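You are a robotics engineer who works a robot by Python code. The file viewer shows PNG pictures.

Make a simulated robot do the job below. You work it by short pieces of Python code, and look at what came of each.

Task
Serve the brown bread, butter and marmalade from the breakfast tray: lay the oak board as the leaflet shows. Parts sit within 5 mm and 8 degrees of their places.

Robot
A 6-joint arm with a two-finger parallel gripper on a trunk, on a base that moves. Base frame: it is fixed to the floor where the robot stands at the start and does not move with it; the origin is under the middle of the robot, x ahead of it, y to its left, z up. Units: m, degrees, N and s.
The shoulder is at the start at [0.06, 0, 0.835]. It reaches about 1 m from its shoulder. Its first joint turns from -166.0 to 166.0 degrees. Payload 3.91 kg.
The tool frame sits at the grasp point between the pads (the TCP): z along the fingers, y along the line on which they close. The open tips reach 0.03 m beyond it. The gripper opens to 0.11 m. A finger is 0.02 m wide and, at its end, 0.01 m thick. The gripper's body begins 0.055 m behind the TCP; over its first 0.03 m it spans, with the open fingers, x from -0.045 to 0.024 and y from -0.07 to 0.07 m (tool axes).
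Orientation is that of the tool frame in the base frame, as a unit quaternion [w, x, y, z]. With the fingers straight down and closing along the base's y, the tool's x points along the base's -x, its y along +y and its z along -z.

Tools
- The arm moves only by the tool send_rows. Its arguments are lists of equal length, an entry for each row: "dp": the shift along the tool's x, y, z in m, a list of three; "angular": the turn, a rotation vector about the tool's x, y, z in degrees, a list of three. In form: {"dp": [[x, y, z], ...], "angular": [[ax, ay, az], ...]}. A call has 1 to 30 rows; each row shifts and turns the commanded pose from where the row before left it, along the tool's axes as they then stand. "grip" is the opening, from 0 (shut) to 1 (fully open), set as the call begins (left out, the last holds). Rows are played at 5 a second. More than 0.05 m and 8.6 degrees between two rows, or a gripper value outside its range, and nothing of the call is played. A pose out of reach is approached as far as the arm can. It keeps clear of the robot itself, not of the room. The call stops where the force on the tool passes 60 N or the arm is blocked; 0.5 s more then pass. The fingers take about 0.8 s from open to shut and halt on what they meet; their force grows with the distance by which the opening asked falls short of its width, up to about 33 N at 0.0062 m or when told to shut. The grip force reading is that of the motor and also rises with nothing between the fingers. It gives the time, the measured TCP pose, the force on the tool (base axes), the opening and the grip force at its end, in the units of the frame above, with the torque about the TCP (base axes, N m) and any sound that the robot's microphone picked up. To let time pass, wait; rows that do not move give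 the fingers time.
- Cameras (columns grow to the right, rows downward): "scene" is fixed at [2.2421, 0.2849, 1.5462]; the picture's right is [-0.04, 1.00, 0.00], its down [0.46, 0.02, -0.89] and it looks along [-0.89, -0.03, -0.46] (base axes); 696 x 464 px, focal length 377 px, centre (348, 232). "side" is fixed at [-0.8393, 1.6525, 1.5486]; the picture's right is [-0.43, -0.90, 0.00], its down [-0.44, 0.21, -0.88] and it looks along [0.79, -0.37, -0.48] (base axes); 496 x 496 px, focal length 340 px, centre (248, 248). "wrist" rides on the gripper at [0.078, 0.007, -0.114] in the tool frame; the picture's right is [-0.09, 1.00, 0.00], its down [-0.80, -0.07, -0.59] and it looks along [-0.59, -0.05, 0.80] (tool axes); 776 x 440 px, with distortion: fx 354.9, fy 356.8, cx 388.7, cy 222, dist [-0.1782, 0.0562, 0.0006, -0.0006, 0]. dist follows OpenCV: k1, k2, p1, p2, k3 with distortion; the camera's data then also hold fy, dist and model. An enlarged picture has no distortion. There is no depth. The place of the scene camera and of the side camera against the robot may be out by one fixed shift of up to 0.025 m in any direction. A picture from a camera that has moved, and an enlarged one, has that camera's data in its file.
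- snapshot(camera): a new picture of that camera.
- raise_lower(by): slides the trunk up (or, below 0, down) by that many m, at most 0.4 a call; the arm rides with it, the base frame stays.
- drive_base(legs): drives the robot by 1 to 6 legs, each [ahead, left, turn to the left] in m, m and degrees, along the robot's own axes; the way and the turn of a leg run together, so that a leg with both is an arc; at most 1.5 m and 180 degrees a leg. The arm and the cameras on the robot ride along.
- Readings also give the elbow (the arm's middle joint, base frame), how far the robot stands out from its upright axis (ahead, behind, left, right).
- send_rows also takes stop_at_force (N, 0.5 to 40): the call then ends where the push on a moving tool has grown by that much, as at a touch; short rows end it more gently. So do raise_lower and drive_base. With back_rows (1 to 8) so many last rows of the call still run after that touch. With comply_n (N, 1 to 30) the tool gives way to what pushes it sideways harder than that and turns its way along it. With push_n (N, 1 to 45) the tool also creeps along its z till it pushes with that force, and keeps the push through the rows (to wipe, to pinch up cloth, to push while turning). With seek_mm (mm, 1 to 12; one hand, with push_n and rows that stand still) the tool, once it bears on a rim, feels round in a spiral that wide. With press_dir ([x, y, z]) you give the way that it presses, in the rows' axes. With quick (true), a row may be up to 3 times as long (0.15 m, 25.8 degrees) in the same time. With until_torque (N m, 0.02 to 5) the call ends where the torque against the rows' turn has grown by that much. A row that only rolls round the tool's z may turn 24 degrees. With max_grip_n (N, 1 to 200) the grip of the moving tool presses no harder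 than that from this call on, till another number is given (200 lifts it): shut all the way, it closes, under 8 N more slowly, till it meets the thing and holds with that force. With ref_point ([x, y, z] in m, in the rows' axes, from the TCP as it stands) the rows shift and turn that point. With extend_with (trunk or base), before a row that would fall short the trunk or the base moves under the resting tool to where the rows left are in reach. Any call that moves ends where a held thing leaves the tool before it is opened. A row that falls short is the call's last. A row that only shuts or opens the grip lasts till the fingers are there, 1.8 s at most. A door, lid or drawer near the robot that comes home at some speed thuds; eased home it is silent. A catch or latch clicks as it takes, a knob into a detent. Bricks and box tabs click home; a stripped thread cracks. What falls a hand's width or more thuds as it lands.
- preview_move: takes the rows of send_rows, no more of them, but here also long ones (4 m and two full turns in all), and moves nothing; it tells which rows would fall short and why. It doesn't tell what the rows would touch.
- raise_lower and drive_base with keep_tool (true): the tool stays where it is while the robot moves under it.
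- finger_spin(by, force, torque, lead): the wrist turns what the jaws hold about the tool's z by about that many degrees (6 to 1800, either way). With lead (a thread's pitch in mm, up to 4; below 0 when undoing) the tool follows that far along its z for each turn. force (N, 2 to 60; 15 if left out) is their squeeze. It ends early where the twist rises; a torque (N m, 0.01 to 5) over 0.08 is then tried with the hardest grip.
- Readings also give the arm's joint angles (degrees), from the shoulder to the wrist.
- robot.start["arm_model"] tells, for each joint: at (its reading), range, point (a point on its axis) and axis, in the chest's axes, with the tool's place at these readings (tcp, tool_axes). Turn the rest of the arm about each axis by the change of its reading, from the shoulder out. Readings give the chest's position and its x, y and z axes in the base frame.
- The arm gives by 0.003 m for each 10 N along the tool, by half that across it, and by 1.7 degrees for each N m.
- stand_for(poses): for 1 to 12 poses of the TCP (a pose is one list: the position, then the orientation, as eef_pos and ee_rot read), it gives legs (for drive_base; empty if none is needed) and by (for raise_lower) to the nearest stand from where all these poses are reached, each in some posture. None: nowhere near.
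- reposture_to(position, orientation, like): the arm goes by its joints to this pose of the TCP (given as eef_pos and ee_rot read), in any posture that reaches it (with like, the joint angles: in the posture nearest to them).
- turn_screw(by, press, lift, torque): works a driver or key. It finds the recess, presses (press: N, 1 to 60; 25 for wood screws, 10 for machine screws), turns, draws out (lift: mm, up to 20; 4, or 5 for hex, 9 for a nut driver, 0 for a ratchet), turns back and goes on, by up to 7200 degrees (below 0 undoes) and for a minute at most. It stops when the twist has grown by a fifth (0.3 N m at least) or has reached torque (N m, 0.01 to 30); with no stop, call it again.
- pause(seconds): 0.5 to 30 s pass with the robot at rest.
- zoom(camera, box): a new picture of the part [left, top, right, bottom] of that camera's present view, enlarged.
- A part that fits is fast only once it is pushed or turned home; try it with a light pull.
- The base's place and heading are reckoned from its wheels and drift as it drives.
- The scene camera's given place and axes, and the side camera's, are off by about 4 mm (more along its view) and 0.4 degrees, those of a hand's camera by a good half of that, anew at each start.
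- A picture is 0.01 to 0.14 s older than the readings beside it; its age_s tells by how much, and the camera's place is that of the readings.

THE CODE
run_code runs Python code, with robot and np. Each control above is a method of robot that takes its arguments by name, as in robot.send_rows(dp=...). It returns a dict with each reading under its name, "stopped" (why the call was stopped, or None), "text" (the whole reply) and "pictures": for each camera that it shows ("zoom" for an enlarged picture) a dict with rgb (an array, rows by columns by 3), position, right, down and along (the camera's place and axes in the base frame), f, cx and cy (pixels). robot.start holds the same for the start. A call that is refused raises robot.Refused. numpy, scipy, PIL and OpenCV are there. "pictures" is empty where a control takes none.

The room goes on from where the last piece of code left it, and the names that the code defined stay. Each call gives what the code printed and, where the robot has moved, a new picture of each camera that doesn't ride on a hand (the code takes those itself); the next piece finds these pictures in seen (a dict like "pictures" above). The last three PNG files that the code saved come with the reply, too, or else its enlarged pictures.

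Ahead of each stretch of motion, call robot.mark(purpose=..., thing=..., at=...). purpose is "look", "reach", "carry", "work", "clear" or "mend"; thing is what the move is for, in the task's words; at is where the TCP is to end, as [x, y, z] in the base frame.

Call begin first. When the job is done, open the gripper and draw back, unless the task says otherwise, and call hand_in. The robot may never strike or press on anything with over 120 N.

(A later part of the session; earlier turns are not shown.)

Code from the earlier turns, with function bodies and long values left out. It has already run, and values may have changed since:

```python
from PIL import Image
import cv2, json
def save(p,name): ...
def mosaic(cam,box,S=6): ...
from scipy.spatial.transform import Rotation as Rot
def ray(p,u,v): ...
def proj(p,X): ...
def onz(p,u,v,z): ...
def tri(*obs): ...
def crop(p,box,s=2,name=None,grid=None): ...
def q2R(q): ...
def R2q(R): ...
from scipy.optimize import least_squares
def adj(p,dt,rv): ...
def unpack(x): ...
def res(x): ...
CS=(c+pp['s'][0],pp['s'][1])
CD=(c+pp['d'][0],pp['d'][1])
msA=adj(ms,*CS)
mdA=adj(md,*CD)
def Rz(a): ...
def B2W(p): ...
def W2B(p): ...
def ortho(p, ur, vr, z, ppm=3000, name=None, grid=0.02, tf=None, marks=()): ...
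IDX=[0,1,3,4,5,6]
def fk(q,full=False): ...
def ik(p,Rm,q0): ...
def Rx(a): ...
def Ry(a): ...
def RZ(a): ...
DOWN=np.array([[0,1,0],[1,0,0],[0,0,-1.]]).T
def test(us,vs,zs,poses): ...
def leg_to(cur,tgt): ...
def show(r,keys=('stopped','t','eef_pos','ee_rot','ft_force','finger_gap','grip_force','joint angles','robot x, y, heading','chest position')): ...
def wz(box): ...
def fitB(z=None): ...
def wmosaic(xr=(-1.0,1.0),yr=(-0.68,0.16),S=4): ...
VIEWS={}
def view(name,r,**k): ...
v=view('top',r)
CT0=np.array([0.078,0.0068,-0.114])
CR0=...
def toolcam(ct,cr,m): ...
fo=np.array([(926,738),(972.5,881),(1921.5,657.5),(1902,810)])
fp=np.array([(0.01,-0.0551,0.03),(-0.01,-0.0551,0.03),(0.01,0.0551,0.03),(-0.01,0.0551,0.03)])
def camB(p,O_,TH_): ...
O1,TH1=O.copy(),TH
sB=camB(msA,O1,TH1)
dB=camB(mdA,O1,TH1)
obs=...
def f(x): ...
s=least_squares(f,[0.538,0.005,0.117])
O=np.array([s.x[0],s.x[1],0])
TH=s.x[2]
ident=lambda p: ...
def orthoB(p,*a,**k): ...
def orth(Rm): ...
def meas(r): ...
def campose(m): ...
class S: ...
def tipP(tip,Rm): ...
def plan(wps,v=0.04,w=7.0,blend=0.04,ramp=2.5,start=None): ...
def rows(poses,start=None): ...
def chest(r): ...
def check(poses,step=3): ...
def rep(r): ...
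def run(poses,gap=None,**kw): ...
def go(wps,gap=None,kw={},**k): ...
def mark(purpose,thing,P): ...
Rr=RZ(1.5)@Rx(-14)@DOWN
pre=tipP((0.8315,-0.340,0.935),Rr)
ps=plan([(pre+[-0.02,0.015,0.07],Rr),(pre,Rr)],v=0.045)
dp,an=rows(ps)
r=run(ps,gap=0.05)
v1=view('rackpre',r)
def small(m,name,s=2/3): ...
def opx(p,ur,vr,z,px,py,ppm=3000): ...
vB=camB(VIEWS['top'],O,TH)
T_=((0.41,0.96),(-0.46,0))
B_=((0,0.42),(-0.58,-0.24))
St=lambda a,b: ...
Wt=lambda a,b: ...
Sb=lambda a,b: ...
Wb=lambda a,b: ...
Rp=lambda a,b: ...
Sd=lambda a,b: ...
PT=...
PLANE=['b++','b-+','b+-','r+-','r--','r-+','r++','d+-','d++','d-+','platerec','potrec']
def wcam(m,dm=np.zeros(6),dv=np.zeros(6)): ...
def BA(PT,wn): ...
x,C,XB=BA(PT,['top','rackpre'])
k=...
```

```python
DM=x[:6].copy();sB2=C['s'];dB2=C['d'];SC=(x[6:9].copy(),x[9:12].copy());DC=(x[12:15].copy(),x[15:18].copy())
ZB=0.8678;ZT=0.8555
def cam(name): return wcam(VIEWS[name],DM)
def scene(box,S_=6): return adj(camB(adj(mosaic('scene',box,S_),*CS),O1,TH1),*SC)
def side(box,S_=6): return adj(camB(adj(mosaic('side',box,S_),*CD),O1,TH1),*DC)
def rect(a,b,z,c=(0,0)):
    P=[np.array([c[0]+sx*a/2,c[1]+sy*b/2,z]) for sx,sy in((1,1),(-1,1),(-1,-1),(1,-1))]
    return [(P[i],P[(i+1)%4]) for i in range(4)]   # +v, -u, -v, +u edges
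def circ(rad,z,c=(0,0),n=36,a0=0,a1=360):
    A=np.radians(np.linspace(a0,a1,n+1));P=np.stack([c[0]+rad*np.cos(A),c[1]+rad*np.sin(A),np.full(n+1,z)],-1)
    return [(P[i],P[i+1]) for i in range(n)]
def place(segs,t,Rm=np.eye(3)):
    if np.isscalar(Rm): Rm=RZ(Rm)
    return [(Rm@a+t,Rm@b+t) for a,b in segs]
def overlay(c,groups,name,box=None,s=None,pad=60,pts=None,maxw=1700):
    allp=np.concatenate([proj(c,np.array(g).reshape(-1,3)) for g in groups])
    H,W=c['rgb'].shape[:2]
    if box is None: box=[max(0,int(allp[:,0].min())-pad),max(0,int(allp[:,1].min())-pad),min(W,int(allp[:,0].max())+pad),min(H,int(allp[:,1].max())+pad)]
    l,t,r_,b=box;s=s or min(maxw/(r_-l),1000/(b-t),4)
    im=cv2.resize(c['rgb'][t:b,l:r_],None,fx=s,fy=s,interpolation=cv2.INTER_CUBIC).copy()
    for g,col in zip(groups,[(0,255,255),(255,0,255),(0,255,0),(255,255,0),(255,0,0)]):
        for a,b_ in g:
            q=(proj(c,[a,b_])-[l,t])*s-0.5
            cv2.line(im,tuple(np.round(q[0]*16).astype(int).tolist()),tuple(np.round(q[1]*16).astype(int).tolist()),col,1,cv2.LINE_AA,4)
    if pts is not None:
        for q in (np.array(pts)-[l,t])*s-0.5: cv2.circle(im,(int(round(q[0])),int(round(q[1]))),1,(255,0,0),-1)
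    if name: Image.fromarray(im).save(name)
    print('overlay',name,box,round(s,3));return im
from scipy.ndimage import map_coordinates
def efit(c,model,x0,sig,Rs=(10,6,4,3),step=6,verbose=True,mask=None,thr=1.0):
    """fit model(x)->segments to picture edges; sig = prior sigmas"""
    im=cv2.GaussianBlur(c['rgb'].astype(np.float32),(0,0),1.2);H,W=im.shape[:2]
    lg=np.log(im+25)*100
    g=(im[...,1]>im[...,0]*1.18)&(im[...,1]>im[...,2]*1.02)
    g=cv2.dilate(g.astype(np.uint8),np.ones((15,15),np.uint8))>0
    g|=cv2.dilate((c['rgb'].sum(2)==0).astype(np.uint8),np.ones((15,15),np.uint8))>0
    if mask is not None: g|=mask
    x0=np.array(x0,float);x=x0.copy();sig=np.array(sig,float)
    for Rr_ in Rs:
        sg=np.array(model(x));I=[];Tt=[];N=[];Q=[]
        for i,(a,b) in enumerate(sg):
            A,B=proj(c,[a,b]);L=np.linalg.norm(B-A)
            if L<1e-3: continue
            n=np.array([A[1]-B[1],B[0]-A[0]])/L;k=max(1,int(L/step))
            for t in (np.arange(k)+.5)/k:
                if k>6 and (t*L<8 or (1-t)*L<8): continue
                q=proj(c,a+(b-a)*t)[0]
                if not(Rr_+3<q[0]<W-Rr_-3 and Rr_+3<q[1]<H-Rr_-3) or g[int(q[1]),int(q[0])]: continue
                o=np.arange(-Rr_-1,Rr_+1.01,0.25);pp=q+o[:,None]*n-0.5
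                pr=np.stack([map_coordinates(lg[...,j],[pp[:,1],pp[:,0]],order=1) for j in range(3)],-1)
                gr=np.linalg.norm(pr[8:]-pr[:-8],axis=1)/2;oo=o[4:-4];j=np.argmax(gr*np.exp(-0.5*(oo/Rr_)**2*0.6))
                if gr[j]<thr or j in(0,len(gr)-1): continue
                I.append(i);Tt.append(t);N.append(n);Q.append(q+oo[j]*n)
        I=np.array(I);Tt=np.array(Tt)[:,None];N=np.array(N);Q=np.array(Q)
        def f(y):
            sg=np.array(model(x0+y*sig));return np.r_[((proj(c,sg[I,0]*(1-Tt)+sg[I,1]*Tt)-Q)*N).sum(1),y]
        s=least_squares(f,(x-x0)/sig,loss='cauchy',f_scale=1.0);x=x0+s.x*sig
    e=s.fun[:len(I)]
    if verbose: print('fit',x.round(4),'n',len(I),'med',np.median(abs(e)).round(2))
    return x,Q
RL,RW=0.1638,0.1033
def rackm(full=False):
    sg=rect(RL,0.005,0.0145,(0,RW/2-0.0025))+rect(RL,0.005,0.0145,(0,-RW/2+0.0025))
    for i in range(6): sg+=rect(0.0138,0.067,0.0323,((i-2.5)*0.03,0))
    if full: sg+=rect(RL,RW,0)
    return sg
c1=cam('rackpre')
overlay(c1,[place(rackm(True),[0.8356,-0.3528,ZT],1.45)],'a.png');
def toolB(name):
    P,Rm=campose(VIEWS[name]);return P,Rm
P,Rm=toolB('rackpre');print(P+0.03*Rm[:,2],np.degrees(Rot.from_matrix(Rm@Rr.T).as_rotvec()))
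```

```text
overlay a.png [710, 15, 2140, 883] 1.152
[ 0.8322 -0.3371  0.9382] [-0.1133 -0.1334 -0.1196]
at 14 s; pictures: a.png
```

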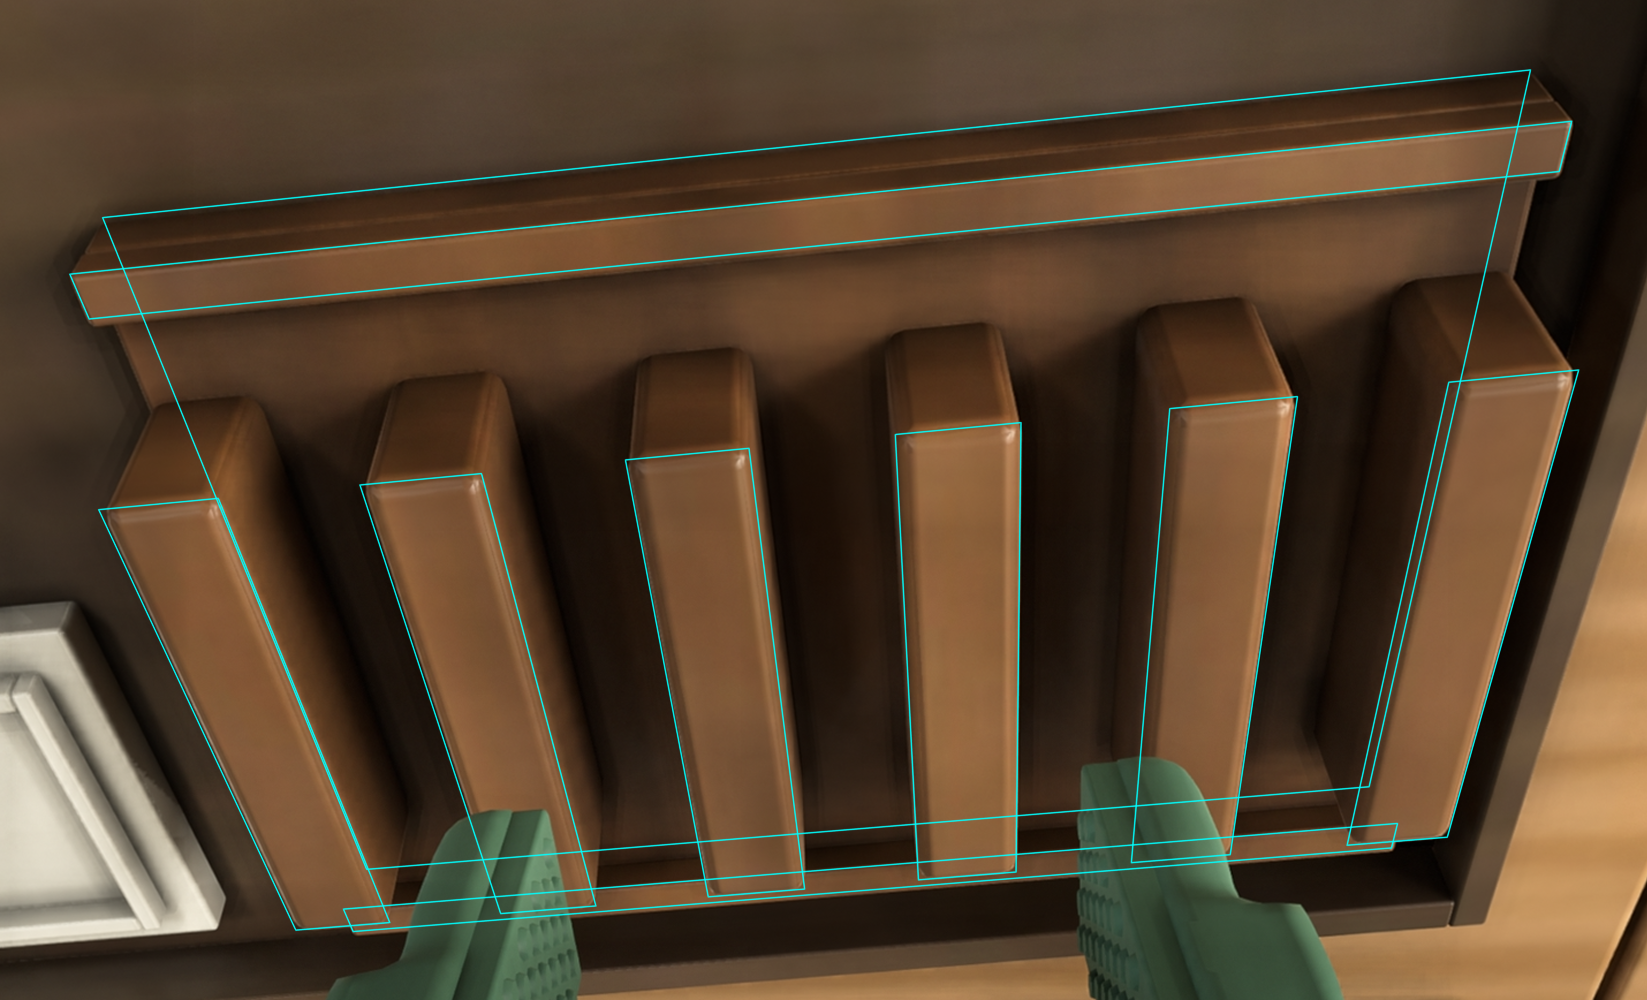

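```python
def setoff(P,Rm): S.off=P-S.P;S.offR=Rm@S.R.T
def sync(name): setoff(*toolB(name))
def cm(tip,Rm,*b):
    return (tipP(tip,Rm)-S.off,S.offR.T@Rm,*b)
def tipnow():
    Rm=S.offR@S.R;return S.P+S.off+0.03*Rm[:,2],Rm
def shut(gap=0.0,n=1,**kw):
    r=robot.send_rows(dp=[[0,0,0]]*n,angular=[[0,0,0]]*n,grip=float(gap/0.11),**kw);S.r=r;rep(r);return r
sync('rackpre')
g=np.array([0.8356,-0.3548,0.872])
r=go([cm(g+[0,0.006,0.03],Rr,0.015),cm(g,Rr)],v=0.025,ramp=2)
if not r['stopped']:
    r=shut()
    v2=view('rackgrip',r);c=cam('rackgrip')
    overlay(c,[place(rackm(True),[0.8356,-0.3528,ZT],1.45)],'a.png')
    P,Rm=toolB('rackgrip');print(P+0.03*Rm[:,2],np.degrees(Rot.from_matrix(Rm@Rr.T).as_rotvec()))
```

```text
t 15.9 stop None | tip [ 834.7 -355.8  869.6] meas-cmd mm [-0.3  1.8  0.7] deg [ 0.04 -0.12  0.16] F [-0.7 -0.1  0.3] T [-0.02 -0.01 -0.03] gap 0.0506 gf 0.0 chest z 1.0968
    ["joints allow a turn about the tool's z of: [120.0, -220.0]"]
t 17.0 stop None | tip [ 834.9 -356.   869.6] meas-cmd mm [0.1 1.6 0.7] deg [0.21 0.04 0.14] F [0.7 0.1 0.1] T [-0.04 -0.02  0.01] gap 0.0437 gf 32.7 chest z 1.0968
    ['mean force: [0.12, 0.3, 0.17]', "joints allow a turn about the tool's z of: [120.0, -220.0]"]
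overlay a.png [392, 77, 2446, 1162] 0.828
[ 0.8344 -0.3559  0.8695] [0.3096 0.1194 0.1178]
at 17 s; pictures: scene, side, a.png
```

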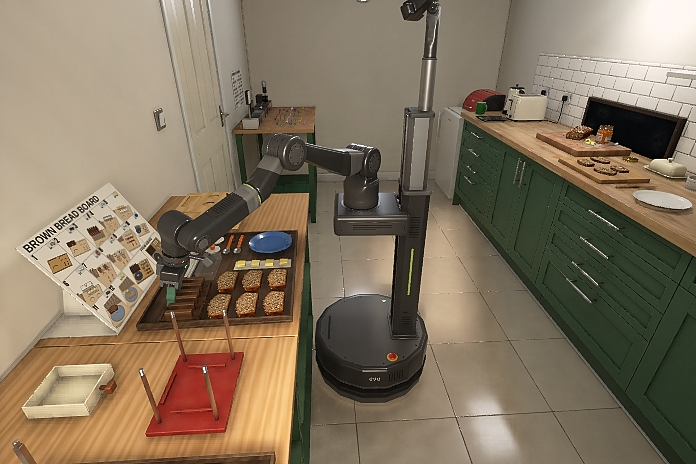

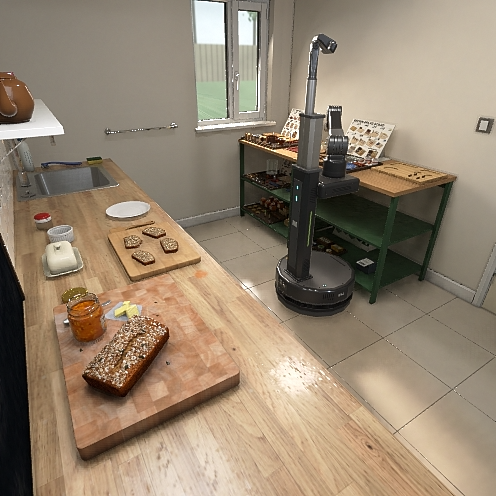

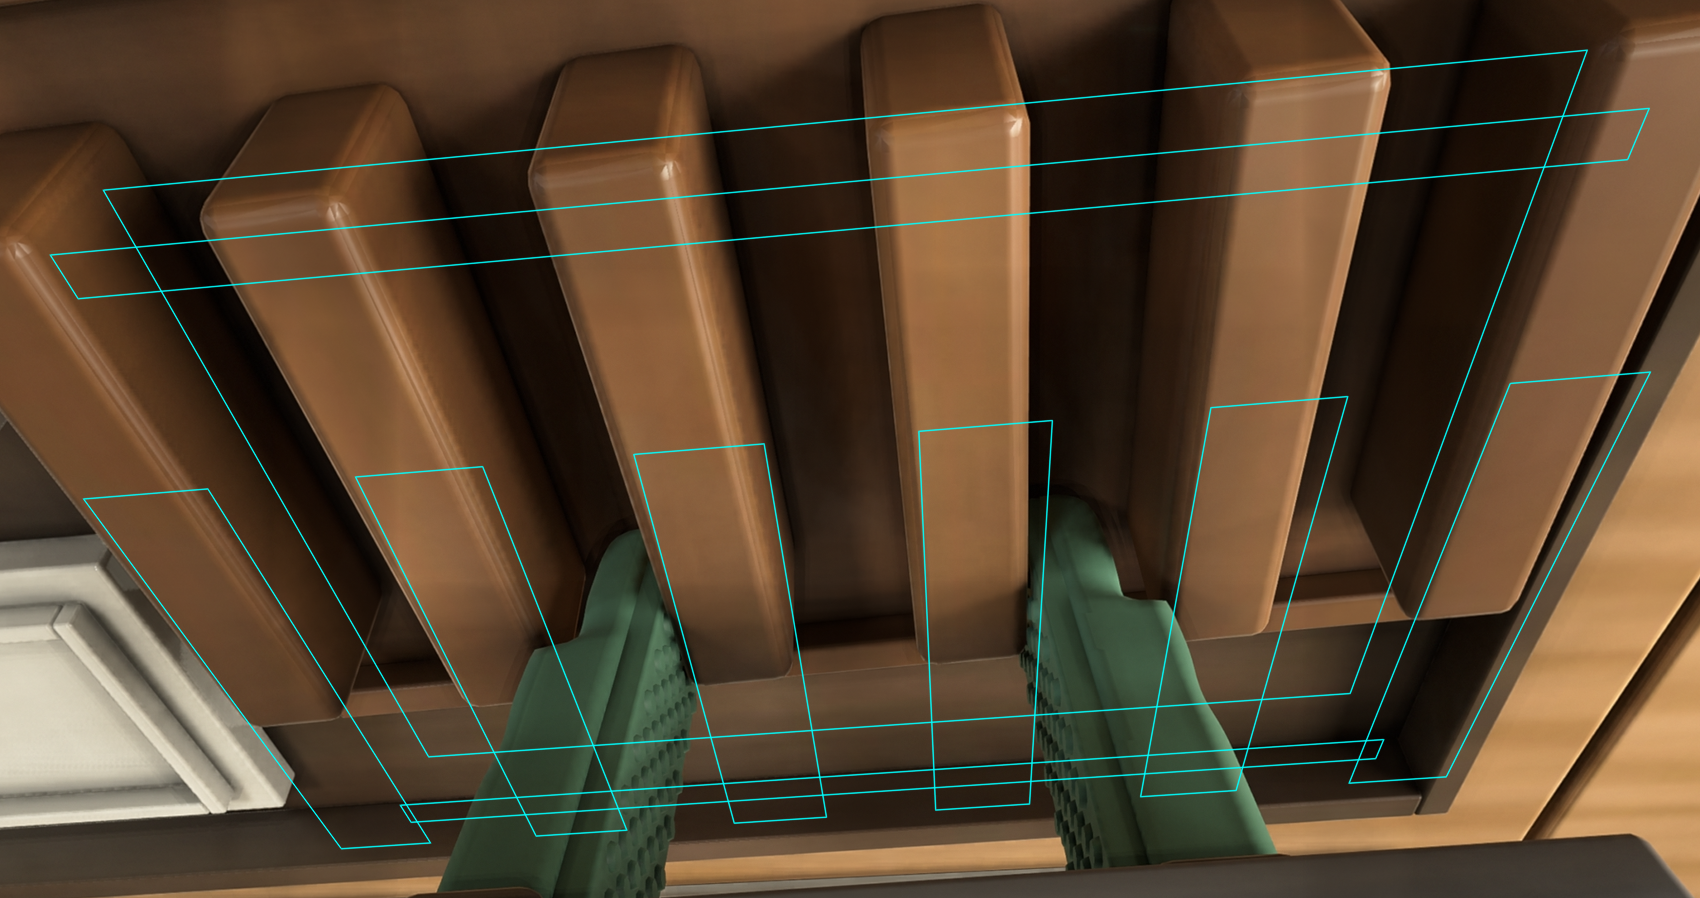

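```python
sc=scene([125,240,300,335]);save(sc,'a.png')
small(v2,'b.png')
overlay(sc,[place(rackm(True),[0.8356,-0.3528,ZT],1.45)],'c.png',pad=150);
```

```text
overlay c.png [0, 73, 616, 570] 2.012
at 17 s; pictures: a.png, b.png, c.png
```

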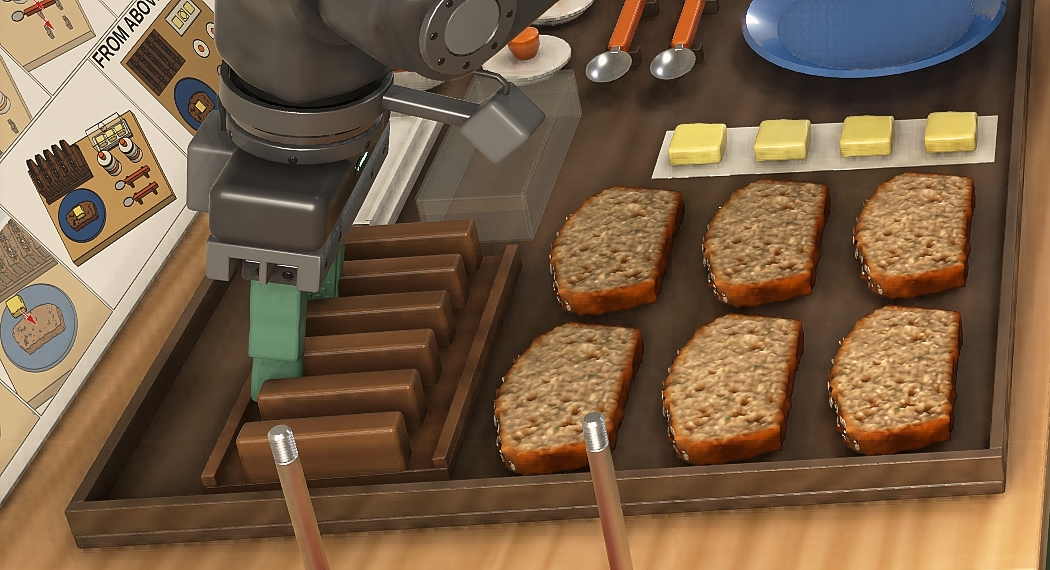

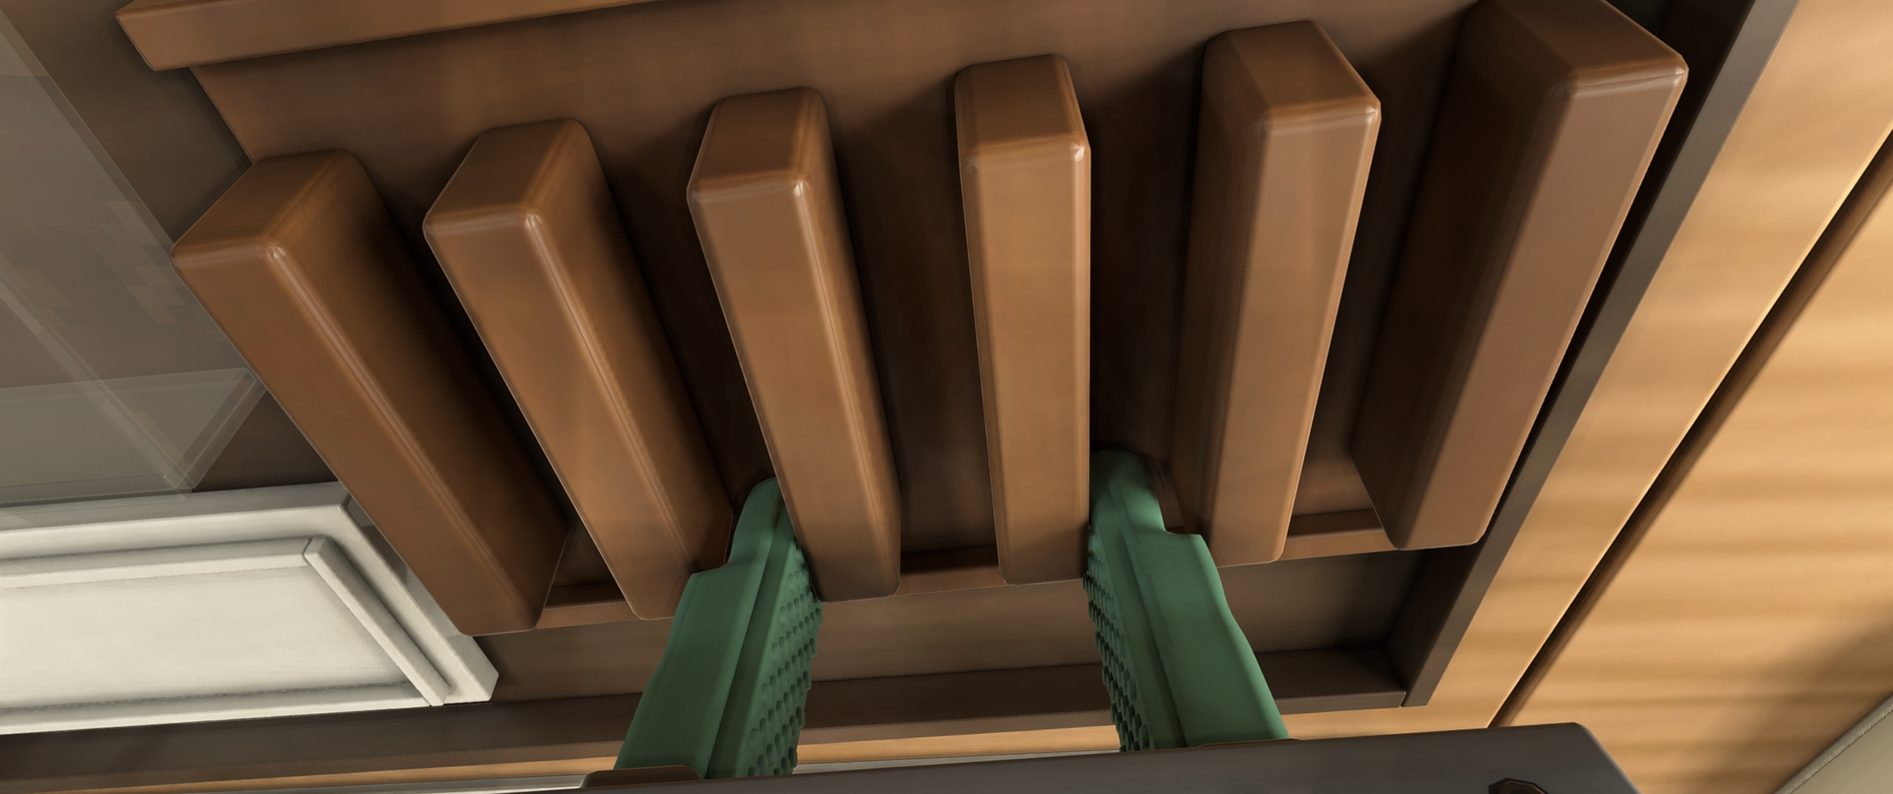

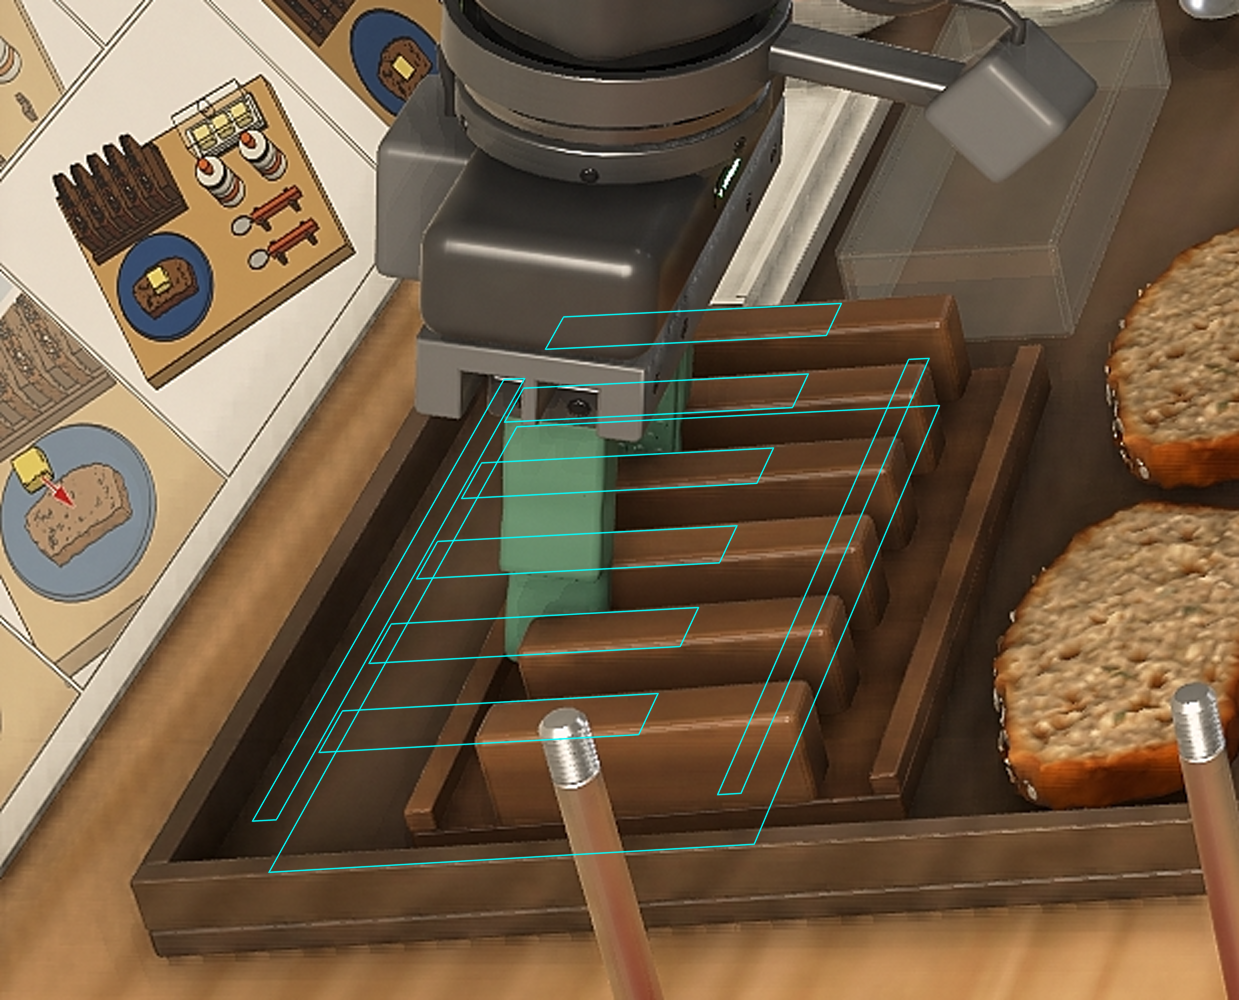

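```python
def pose6(x): return np.array(x[:3]),RZ(x[3])@Rx(x[4])@Ry(x[5])
def rack_sil():
    # silhouette-like edges that are sharp in the wrist view: rail tops and divider flanks (rounded, so taken 1 mm under the top)
    sg=rect(RL,0.005,0.0145,(0,RW/2-0.0025))
    for i in range(6):
        e=rect(0.0132,0.060,0.0313,((i-2.5)*0.03,0));sg+=[e[1],e[3]]
        e=rect(0.010,0.0662,0.0315,((i-2.5)*0.03,0));sg+=[e[2]]
    return sg
c=cam('rackgrip')
xr,Q=efit(c,lambda x:place(rack_sil(),*pose6(x)),[0.8338,-0.3208,ZT,1.45,0,0],[.002,.003,.0005,.5,.3,.3],Rs=(20,10,6,4))
overlay(c,[place(rackm(True),*pose6(xr))],'a.png',pts=Q)
sync('rackgrip');P,Rm=toolB('rackgrip')
t,Ro=pose6(xr);HOLD=(Rm.T@(t-P),Rm.T@Ro)
mark('carry','bread rack',tipP((0.3086,-0.535,0.876),Rr))
tip,Rn=tipnow()
r=go([cm(tip+[0,0,0.02],Rn)],v=0.012,ramp=2)
view('racklift',r);c=cam('racklift');P,Rm=toolB('racklift')
x0=np.r_[P+Rm@HOLD[0],xr[3:]]
xr2,Q=efit(c,lambda x:place(rack_sil(),*pose6(x)),x0,[.002,.003,.002,.5,2,.5],Rs=(20,10,6,4));print(x0)
overlay(c,[place(rackm(True),*pose6(xr2))],'b.png',pts=Q);
```

```text
fit [ 0.8331 -0.3201  0.8568  1.511   1.5833 -0.4348] n 985 med 1.55
overlay a.png [71, 0, 2665, 996] 0.655
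t 18.1 stop None | tip [ 835.4 -355.4  891. ] meas-cmd mm [0.5 2.1 2.1] deg [0.21 0.04 0.14] F [ 1.1  1.4 -1. ] T [-0.03 -0.02 -0.01] gap 0.0437 gf 33.2 chest z 1.0968
    ["joints allow a turn about the tool's z of: [120.0, -220.0]"]
fit [ 0.8337 -0.3192  0.8777  2.3581  1.1821 -0.8528] n 952 med 1.28
[ 0.8338 -0.3187  0.8776  1.511   1.5833 -0.4348]
overlay b.png [81, 0, 2660, 1002] 0.659
at 18 s; pictures: scene, side, a.png, b.png
```

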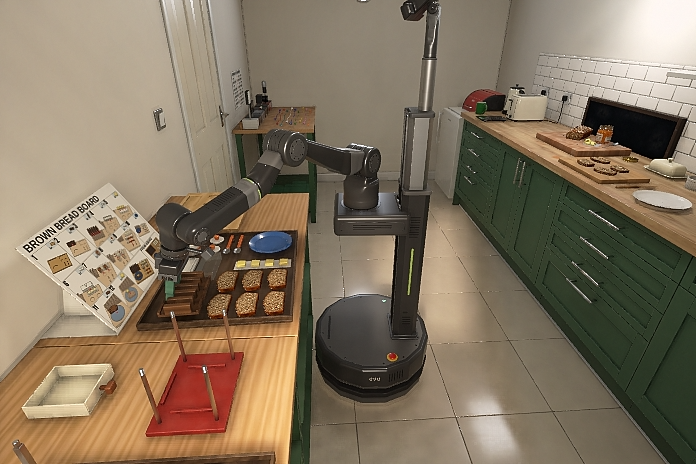

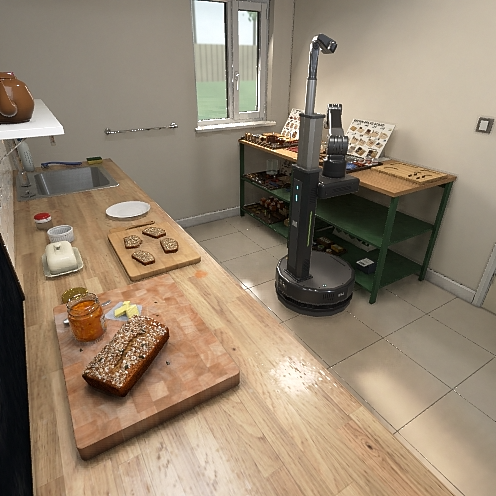

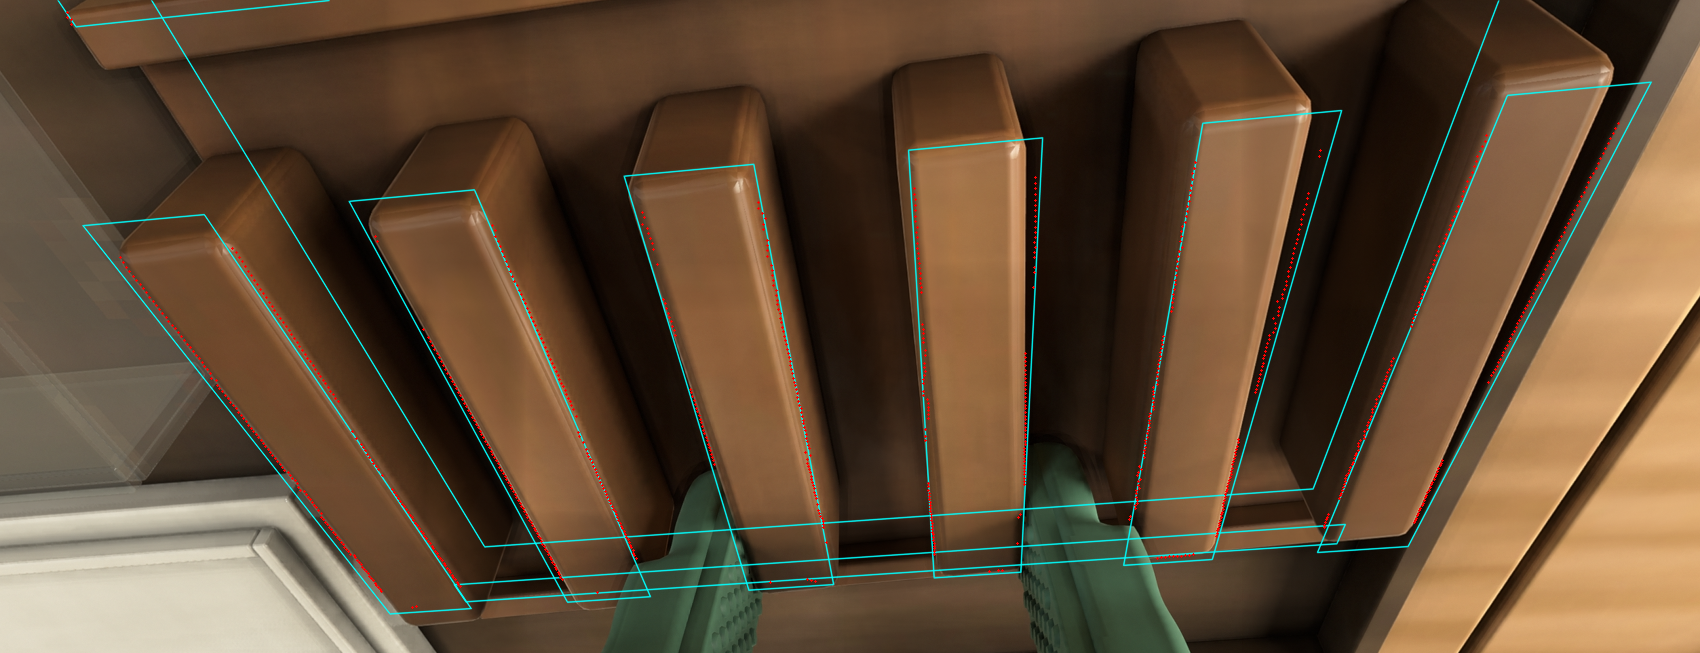

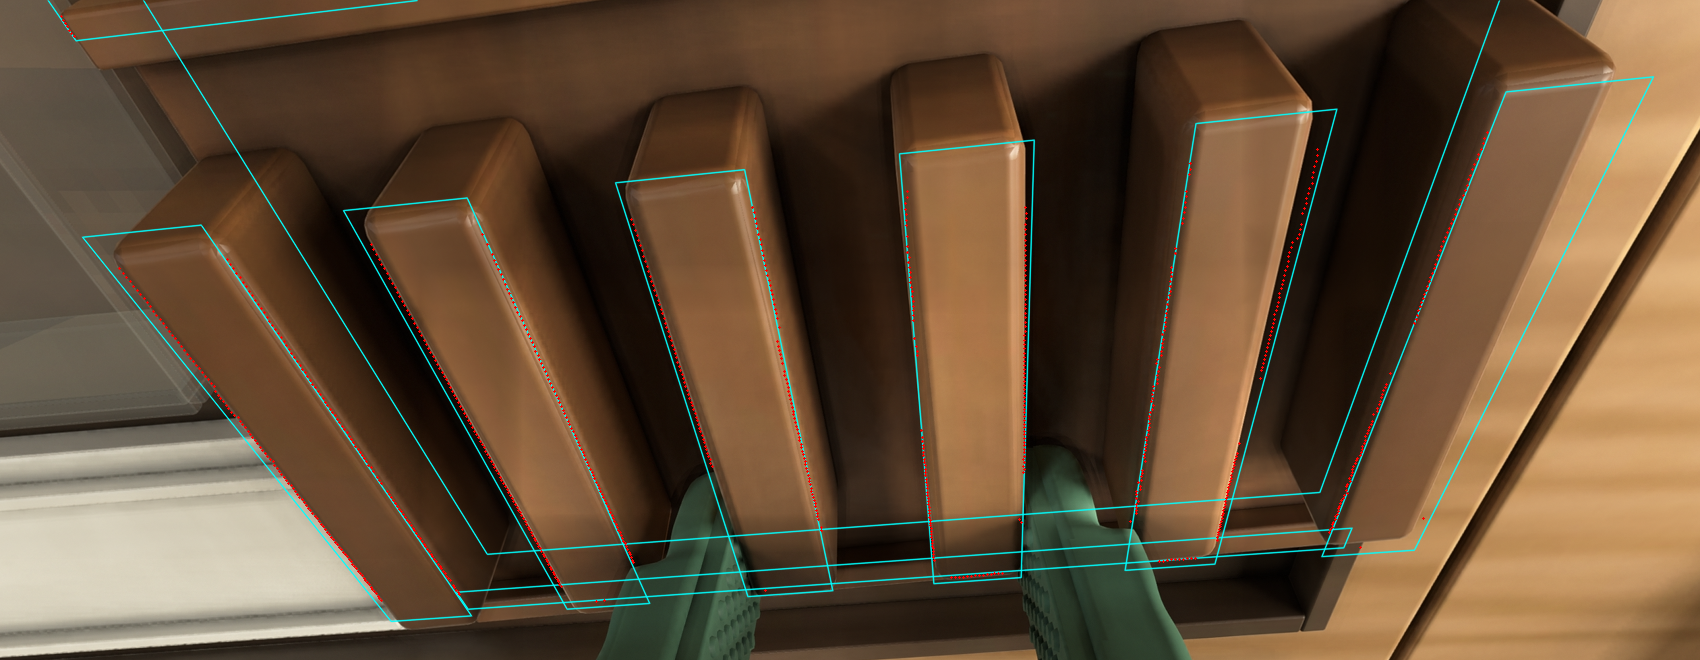

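```python
def pfit(obs,x0,sig,posef=pose6):
    x0=np.array(x0,float);sig=np.array(sig)
    def f(y):
        t,Ro=posef(x0+y*sig);return np.r_[np.concatenate([(proj(c_,Ro@np.array(X_)+t)[0]-uv)/2 for c_,X_,uv in obs]),y]
    s=least_squares(f,np.zeros(len(x0)));print('pfit',(x0+s.x*sig).round(4),(s.fun[:-len(x0)]*2).round(0));return x0+s.x*sig
U=lambda a,b,box,s:(box[0]+a/s,box[1]+b/s)
D=lambda i,e:((i-3.5)*0.03,e*0.0328,0.0318)
ob=[(c,D(i,e),U(a,b,(81,0),0.659)) for i,e,a,b in((1,1,172,248),(1,-1,441,623),(6,1,1553,78),(6,-1,1374,541),(3,1,686,181),(4,1,961,148),(4,-1,980,575))]
xr2=pfit(ob,xr2,[.005,.005,.005,3,3,3])
xr2,Q=efit(c,lambda x:place(rack_sil(),*pose6(x)),xr2,[.002,.003,.002,1,2,1],Rs=(6,4,4))
overlay(c,[place(rackm(True),*pose6(xr2))],'a.png',pts=Q)
sc=scene([140,250,230,325]);overlay(sc,[place(rackm(True),*pose6(xr2))],'b.png');
```

```text
pfit [ 0.8338 -0.3215  0.876   3.3455 -0.8773 -0.4506] [-1. -3.  2. -0.  1. -3. -4.  1. -0.  3.  0.  1.  3.  1.]
fit [ 0.8337 -0.3219  0.876   2.9879 -0.4392  0.2284] n 1106 med 1.03
overlay a.png [122, 0, 2609, 1023] 0.684
overlay b.png [42, 64, 489, 450] 2.591
at 18 s; pictures: a.png, b.png
```

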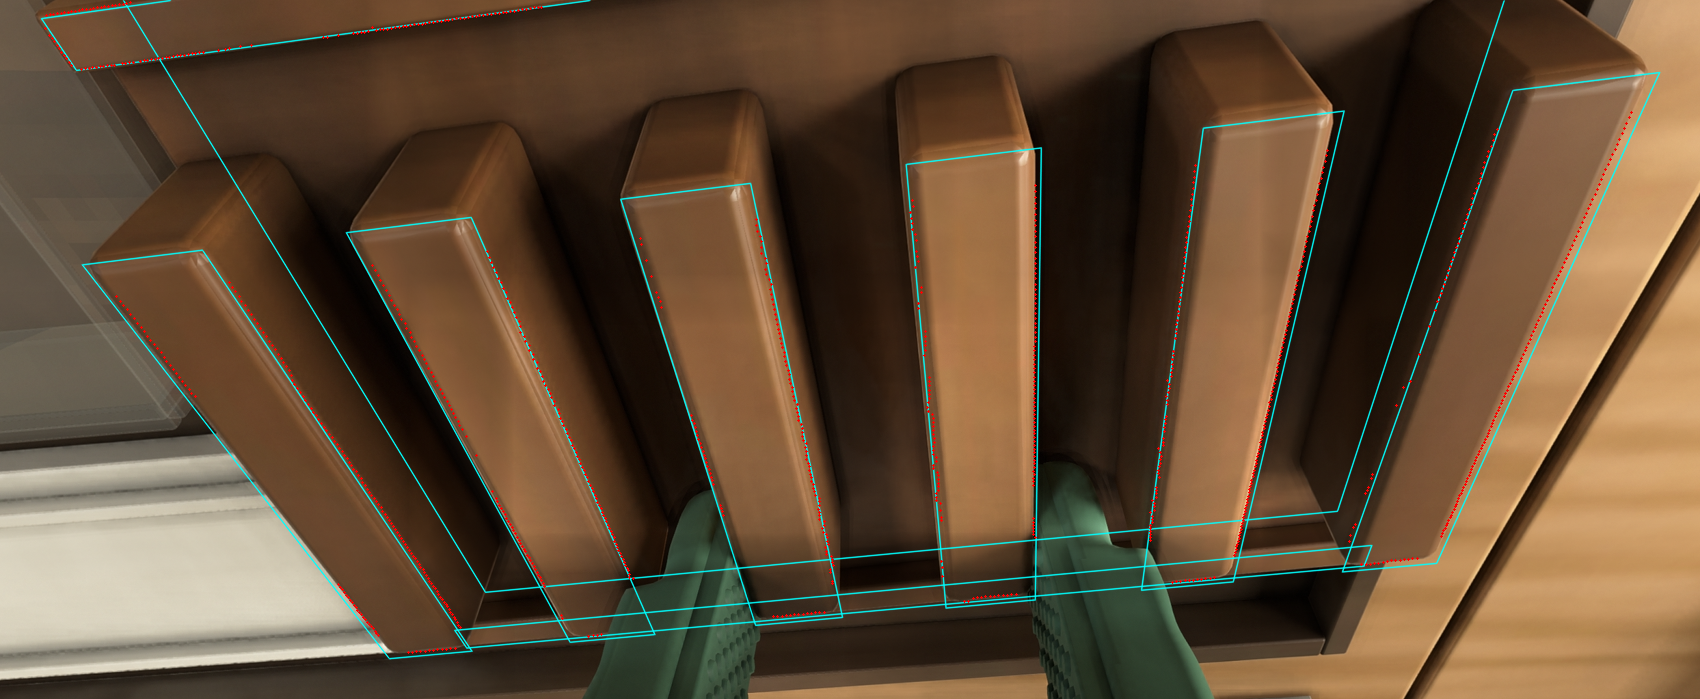

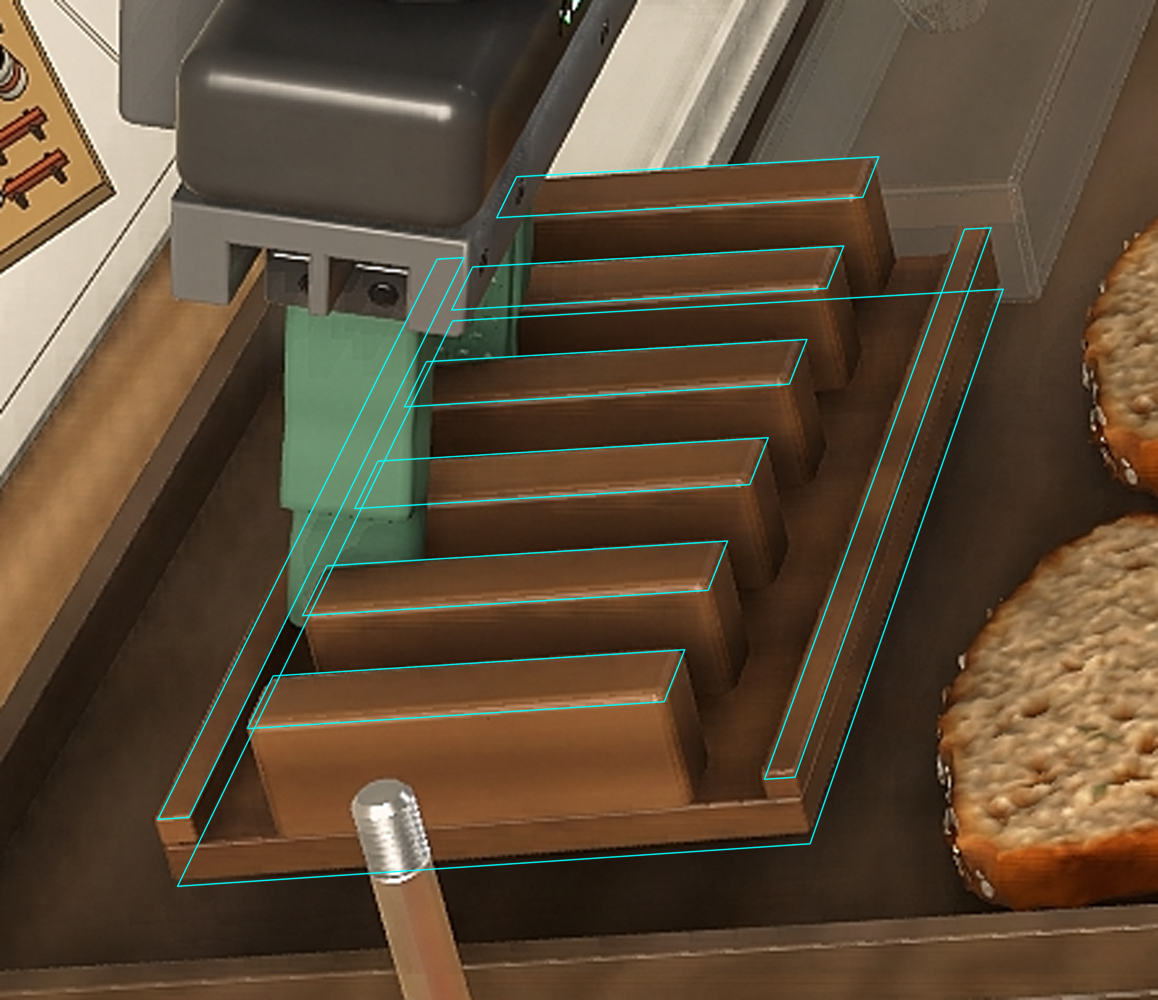

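```python
def hold(name,t,Ro):
    P,Rm=toolB(name);S.H=(Rm.T@(np.array(t)-P),Rm.T@Ro)
def toolfor(t,Ro):
    if np.isscalar(Ro): Ro=RZ(Ro)
    Rm=Ro@S.H[1].T;return np.array(t,float)-Rm@S.H[0],Rm
def co(t,Ro,*b):
    P,Rm=toolfor(t,Ro);return (P-S.off,S.offR.T@Rm,*b)
def heldin(name):
    P,Rm=toolB(name);return P+Rm@S.H[0],Rm@S.H[1]
def x6(t,Ro):
    e=Rot.from_matrix(Ro).as_euler('ZXY',degrees=True);return np.r_[t,e]
sync('racklift');hold('racklift',*pose6(xr2))
RC=np.array([0.3086,-0.5009]);YB=0.32
ps=plan([co((0.825,-0.325,0.932),2.5,0.025),co((0.46,-0.37,0.932),1,0.08),co((*RC,0.92),YB,0.03),co((*RC,0.879),YB)],v=0.04);check(ps)
mark('carry','bread rack',toolfor((*RC,0.862),YB)[0])
r=run(ps)
view('rackhov',r);c=cam('rackhov');print(x6(*heldin('rackhov')))
xr3,Q=efit(c,lambda x:place(rack_sil(),*pose6(x)),x6(*heldin('rackhov')),[.002,.003,.002,1,2,1],Rs=(6,4,4))
REC=place(rect(0.1665,0.1065,0),[*RC,ZB],YB);BRD=place(rect(0.390,0.300,0),[0.2085,-0.4155,ZB],YB)
overlay(c,[place(rackm(True),*pose6(xr3)),REC+BRD],'a.png',box=[0,0,2840,1192])
sc=scene([150,170,260,245]);overlay(sc,[place(rackm(True),*pose6(xr3)),REC+BRD],'b.png');
```

```text
rows 19 min [-54.  54.  25. -11.  48.   9.] max [-10.  77.  65.  -2.  69.  52.] end [-10.  69.  42.  -2.  56.   9.] err 0.0
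t 22.9 stop None | tip [ 310.5 -534.   892.2] meas-cmd mm [2.1 2.9 0.7] deg [-0.08 -0.24  0.16] F [-0.3  0.5 -2.3] T [-0.05  0.04  0.01] gap 0.0437 gf 33.4 chest z 1.0973
    ["joints allow a turn about the tool's z of: [160.0, -180.0]"]
[ 0.3102 -0.5009  0.8781  0.3205 -0.0397 -0.1845]
fit [ 0.3103 -0.5006  0.8782  0.6415  0.3511 -0.4319] n 1192 med 0.76
overlay a.png [0, 0, 2840, 1192] 0.599
overlay b.png [0, 68, 660, 428] 2.576
at 23 s; pictures: scene, side, a.png, b.png
```

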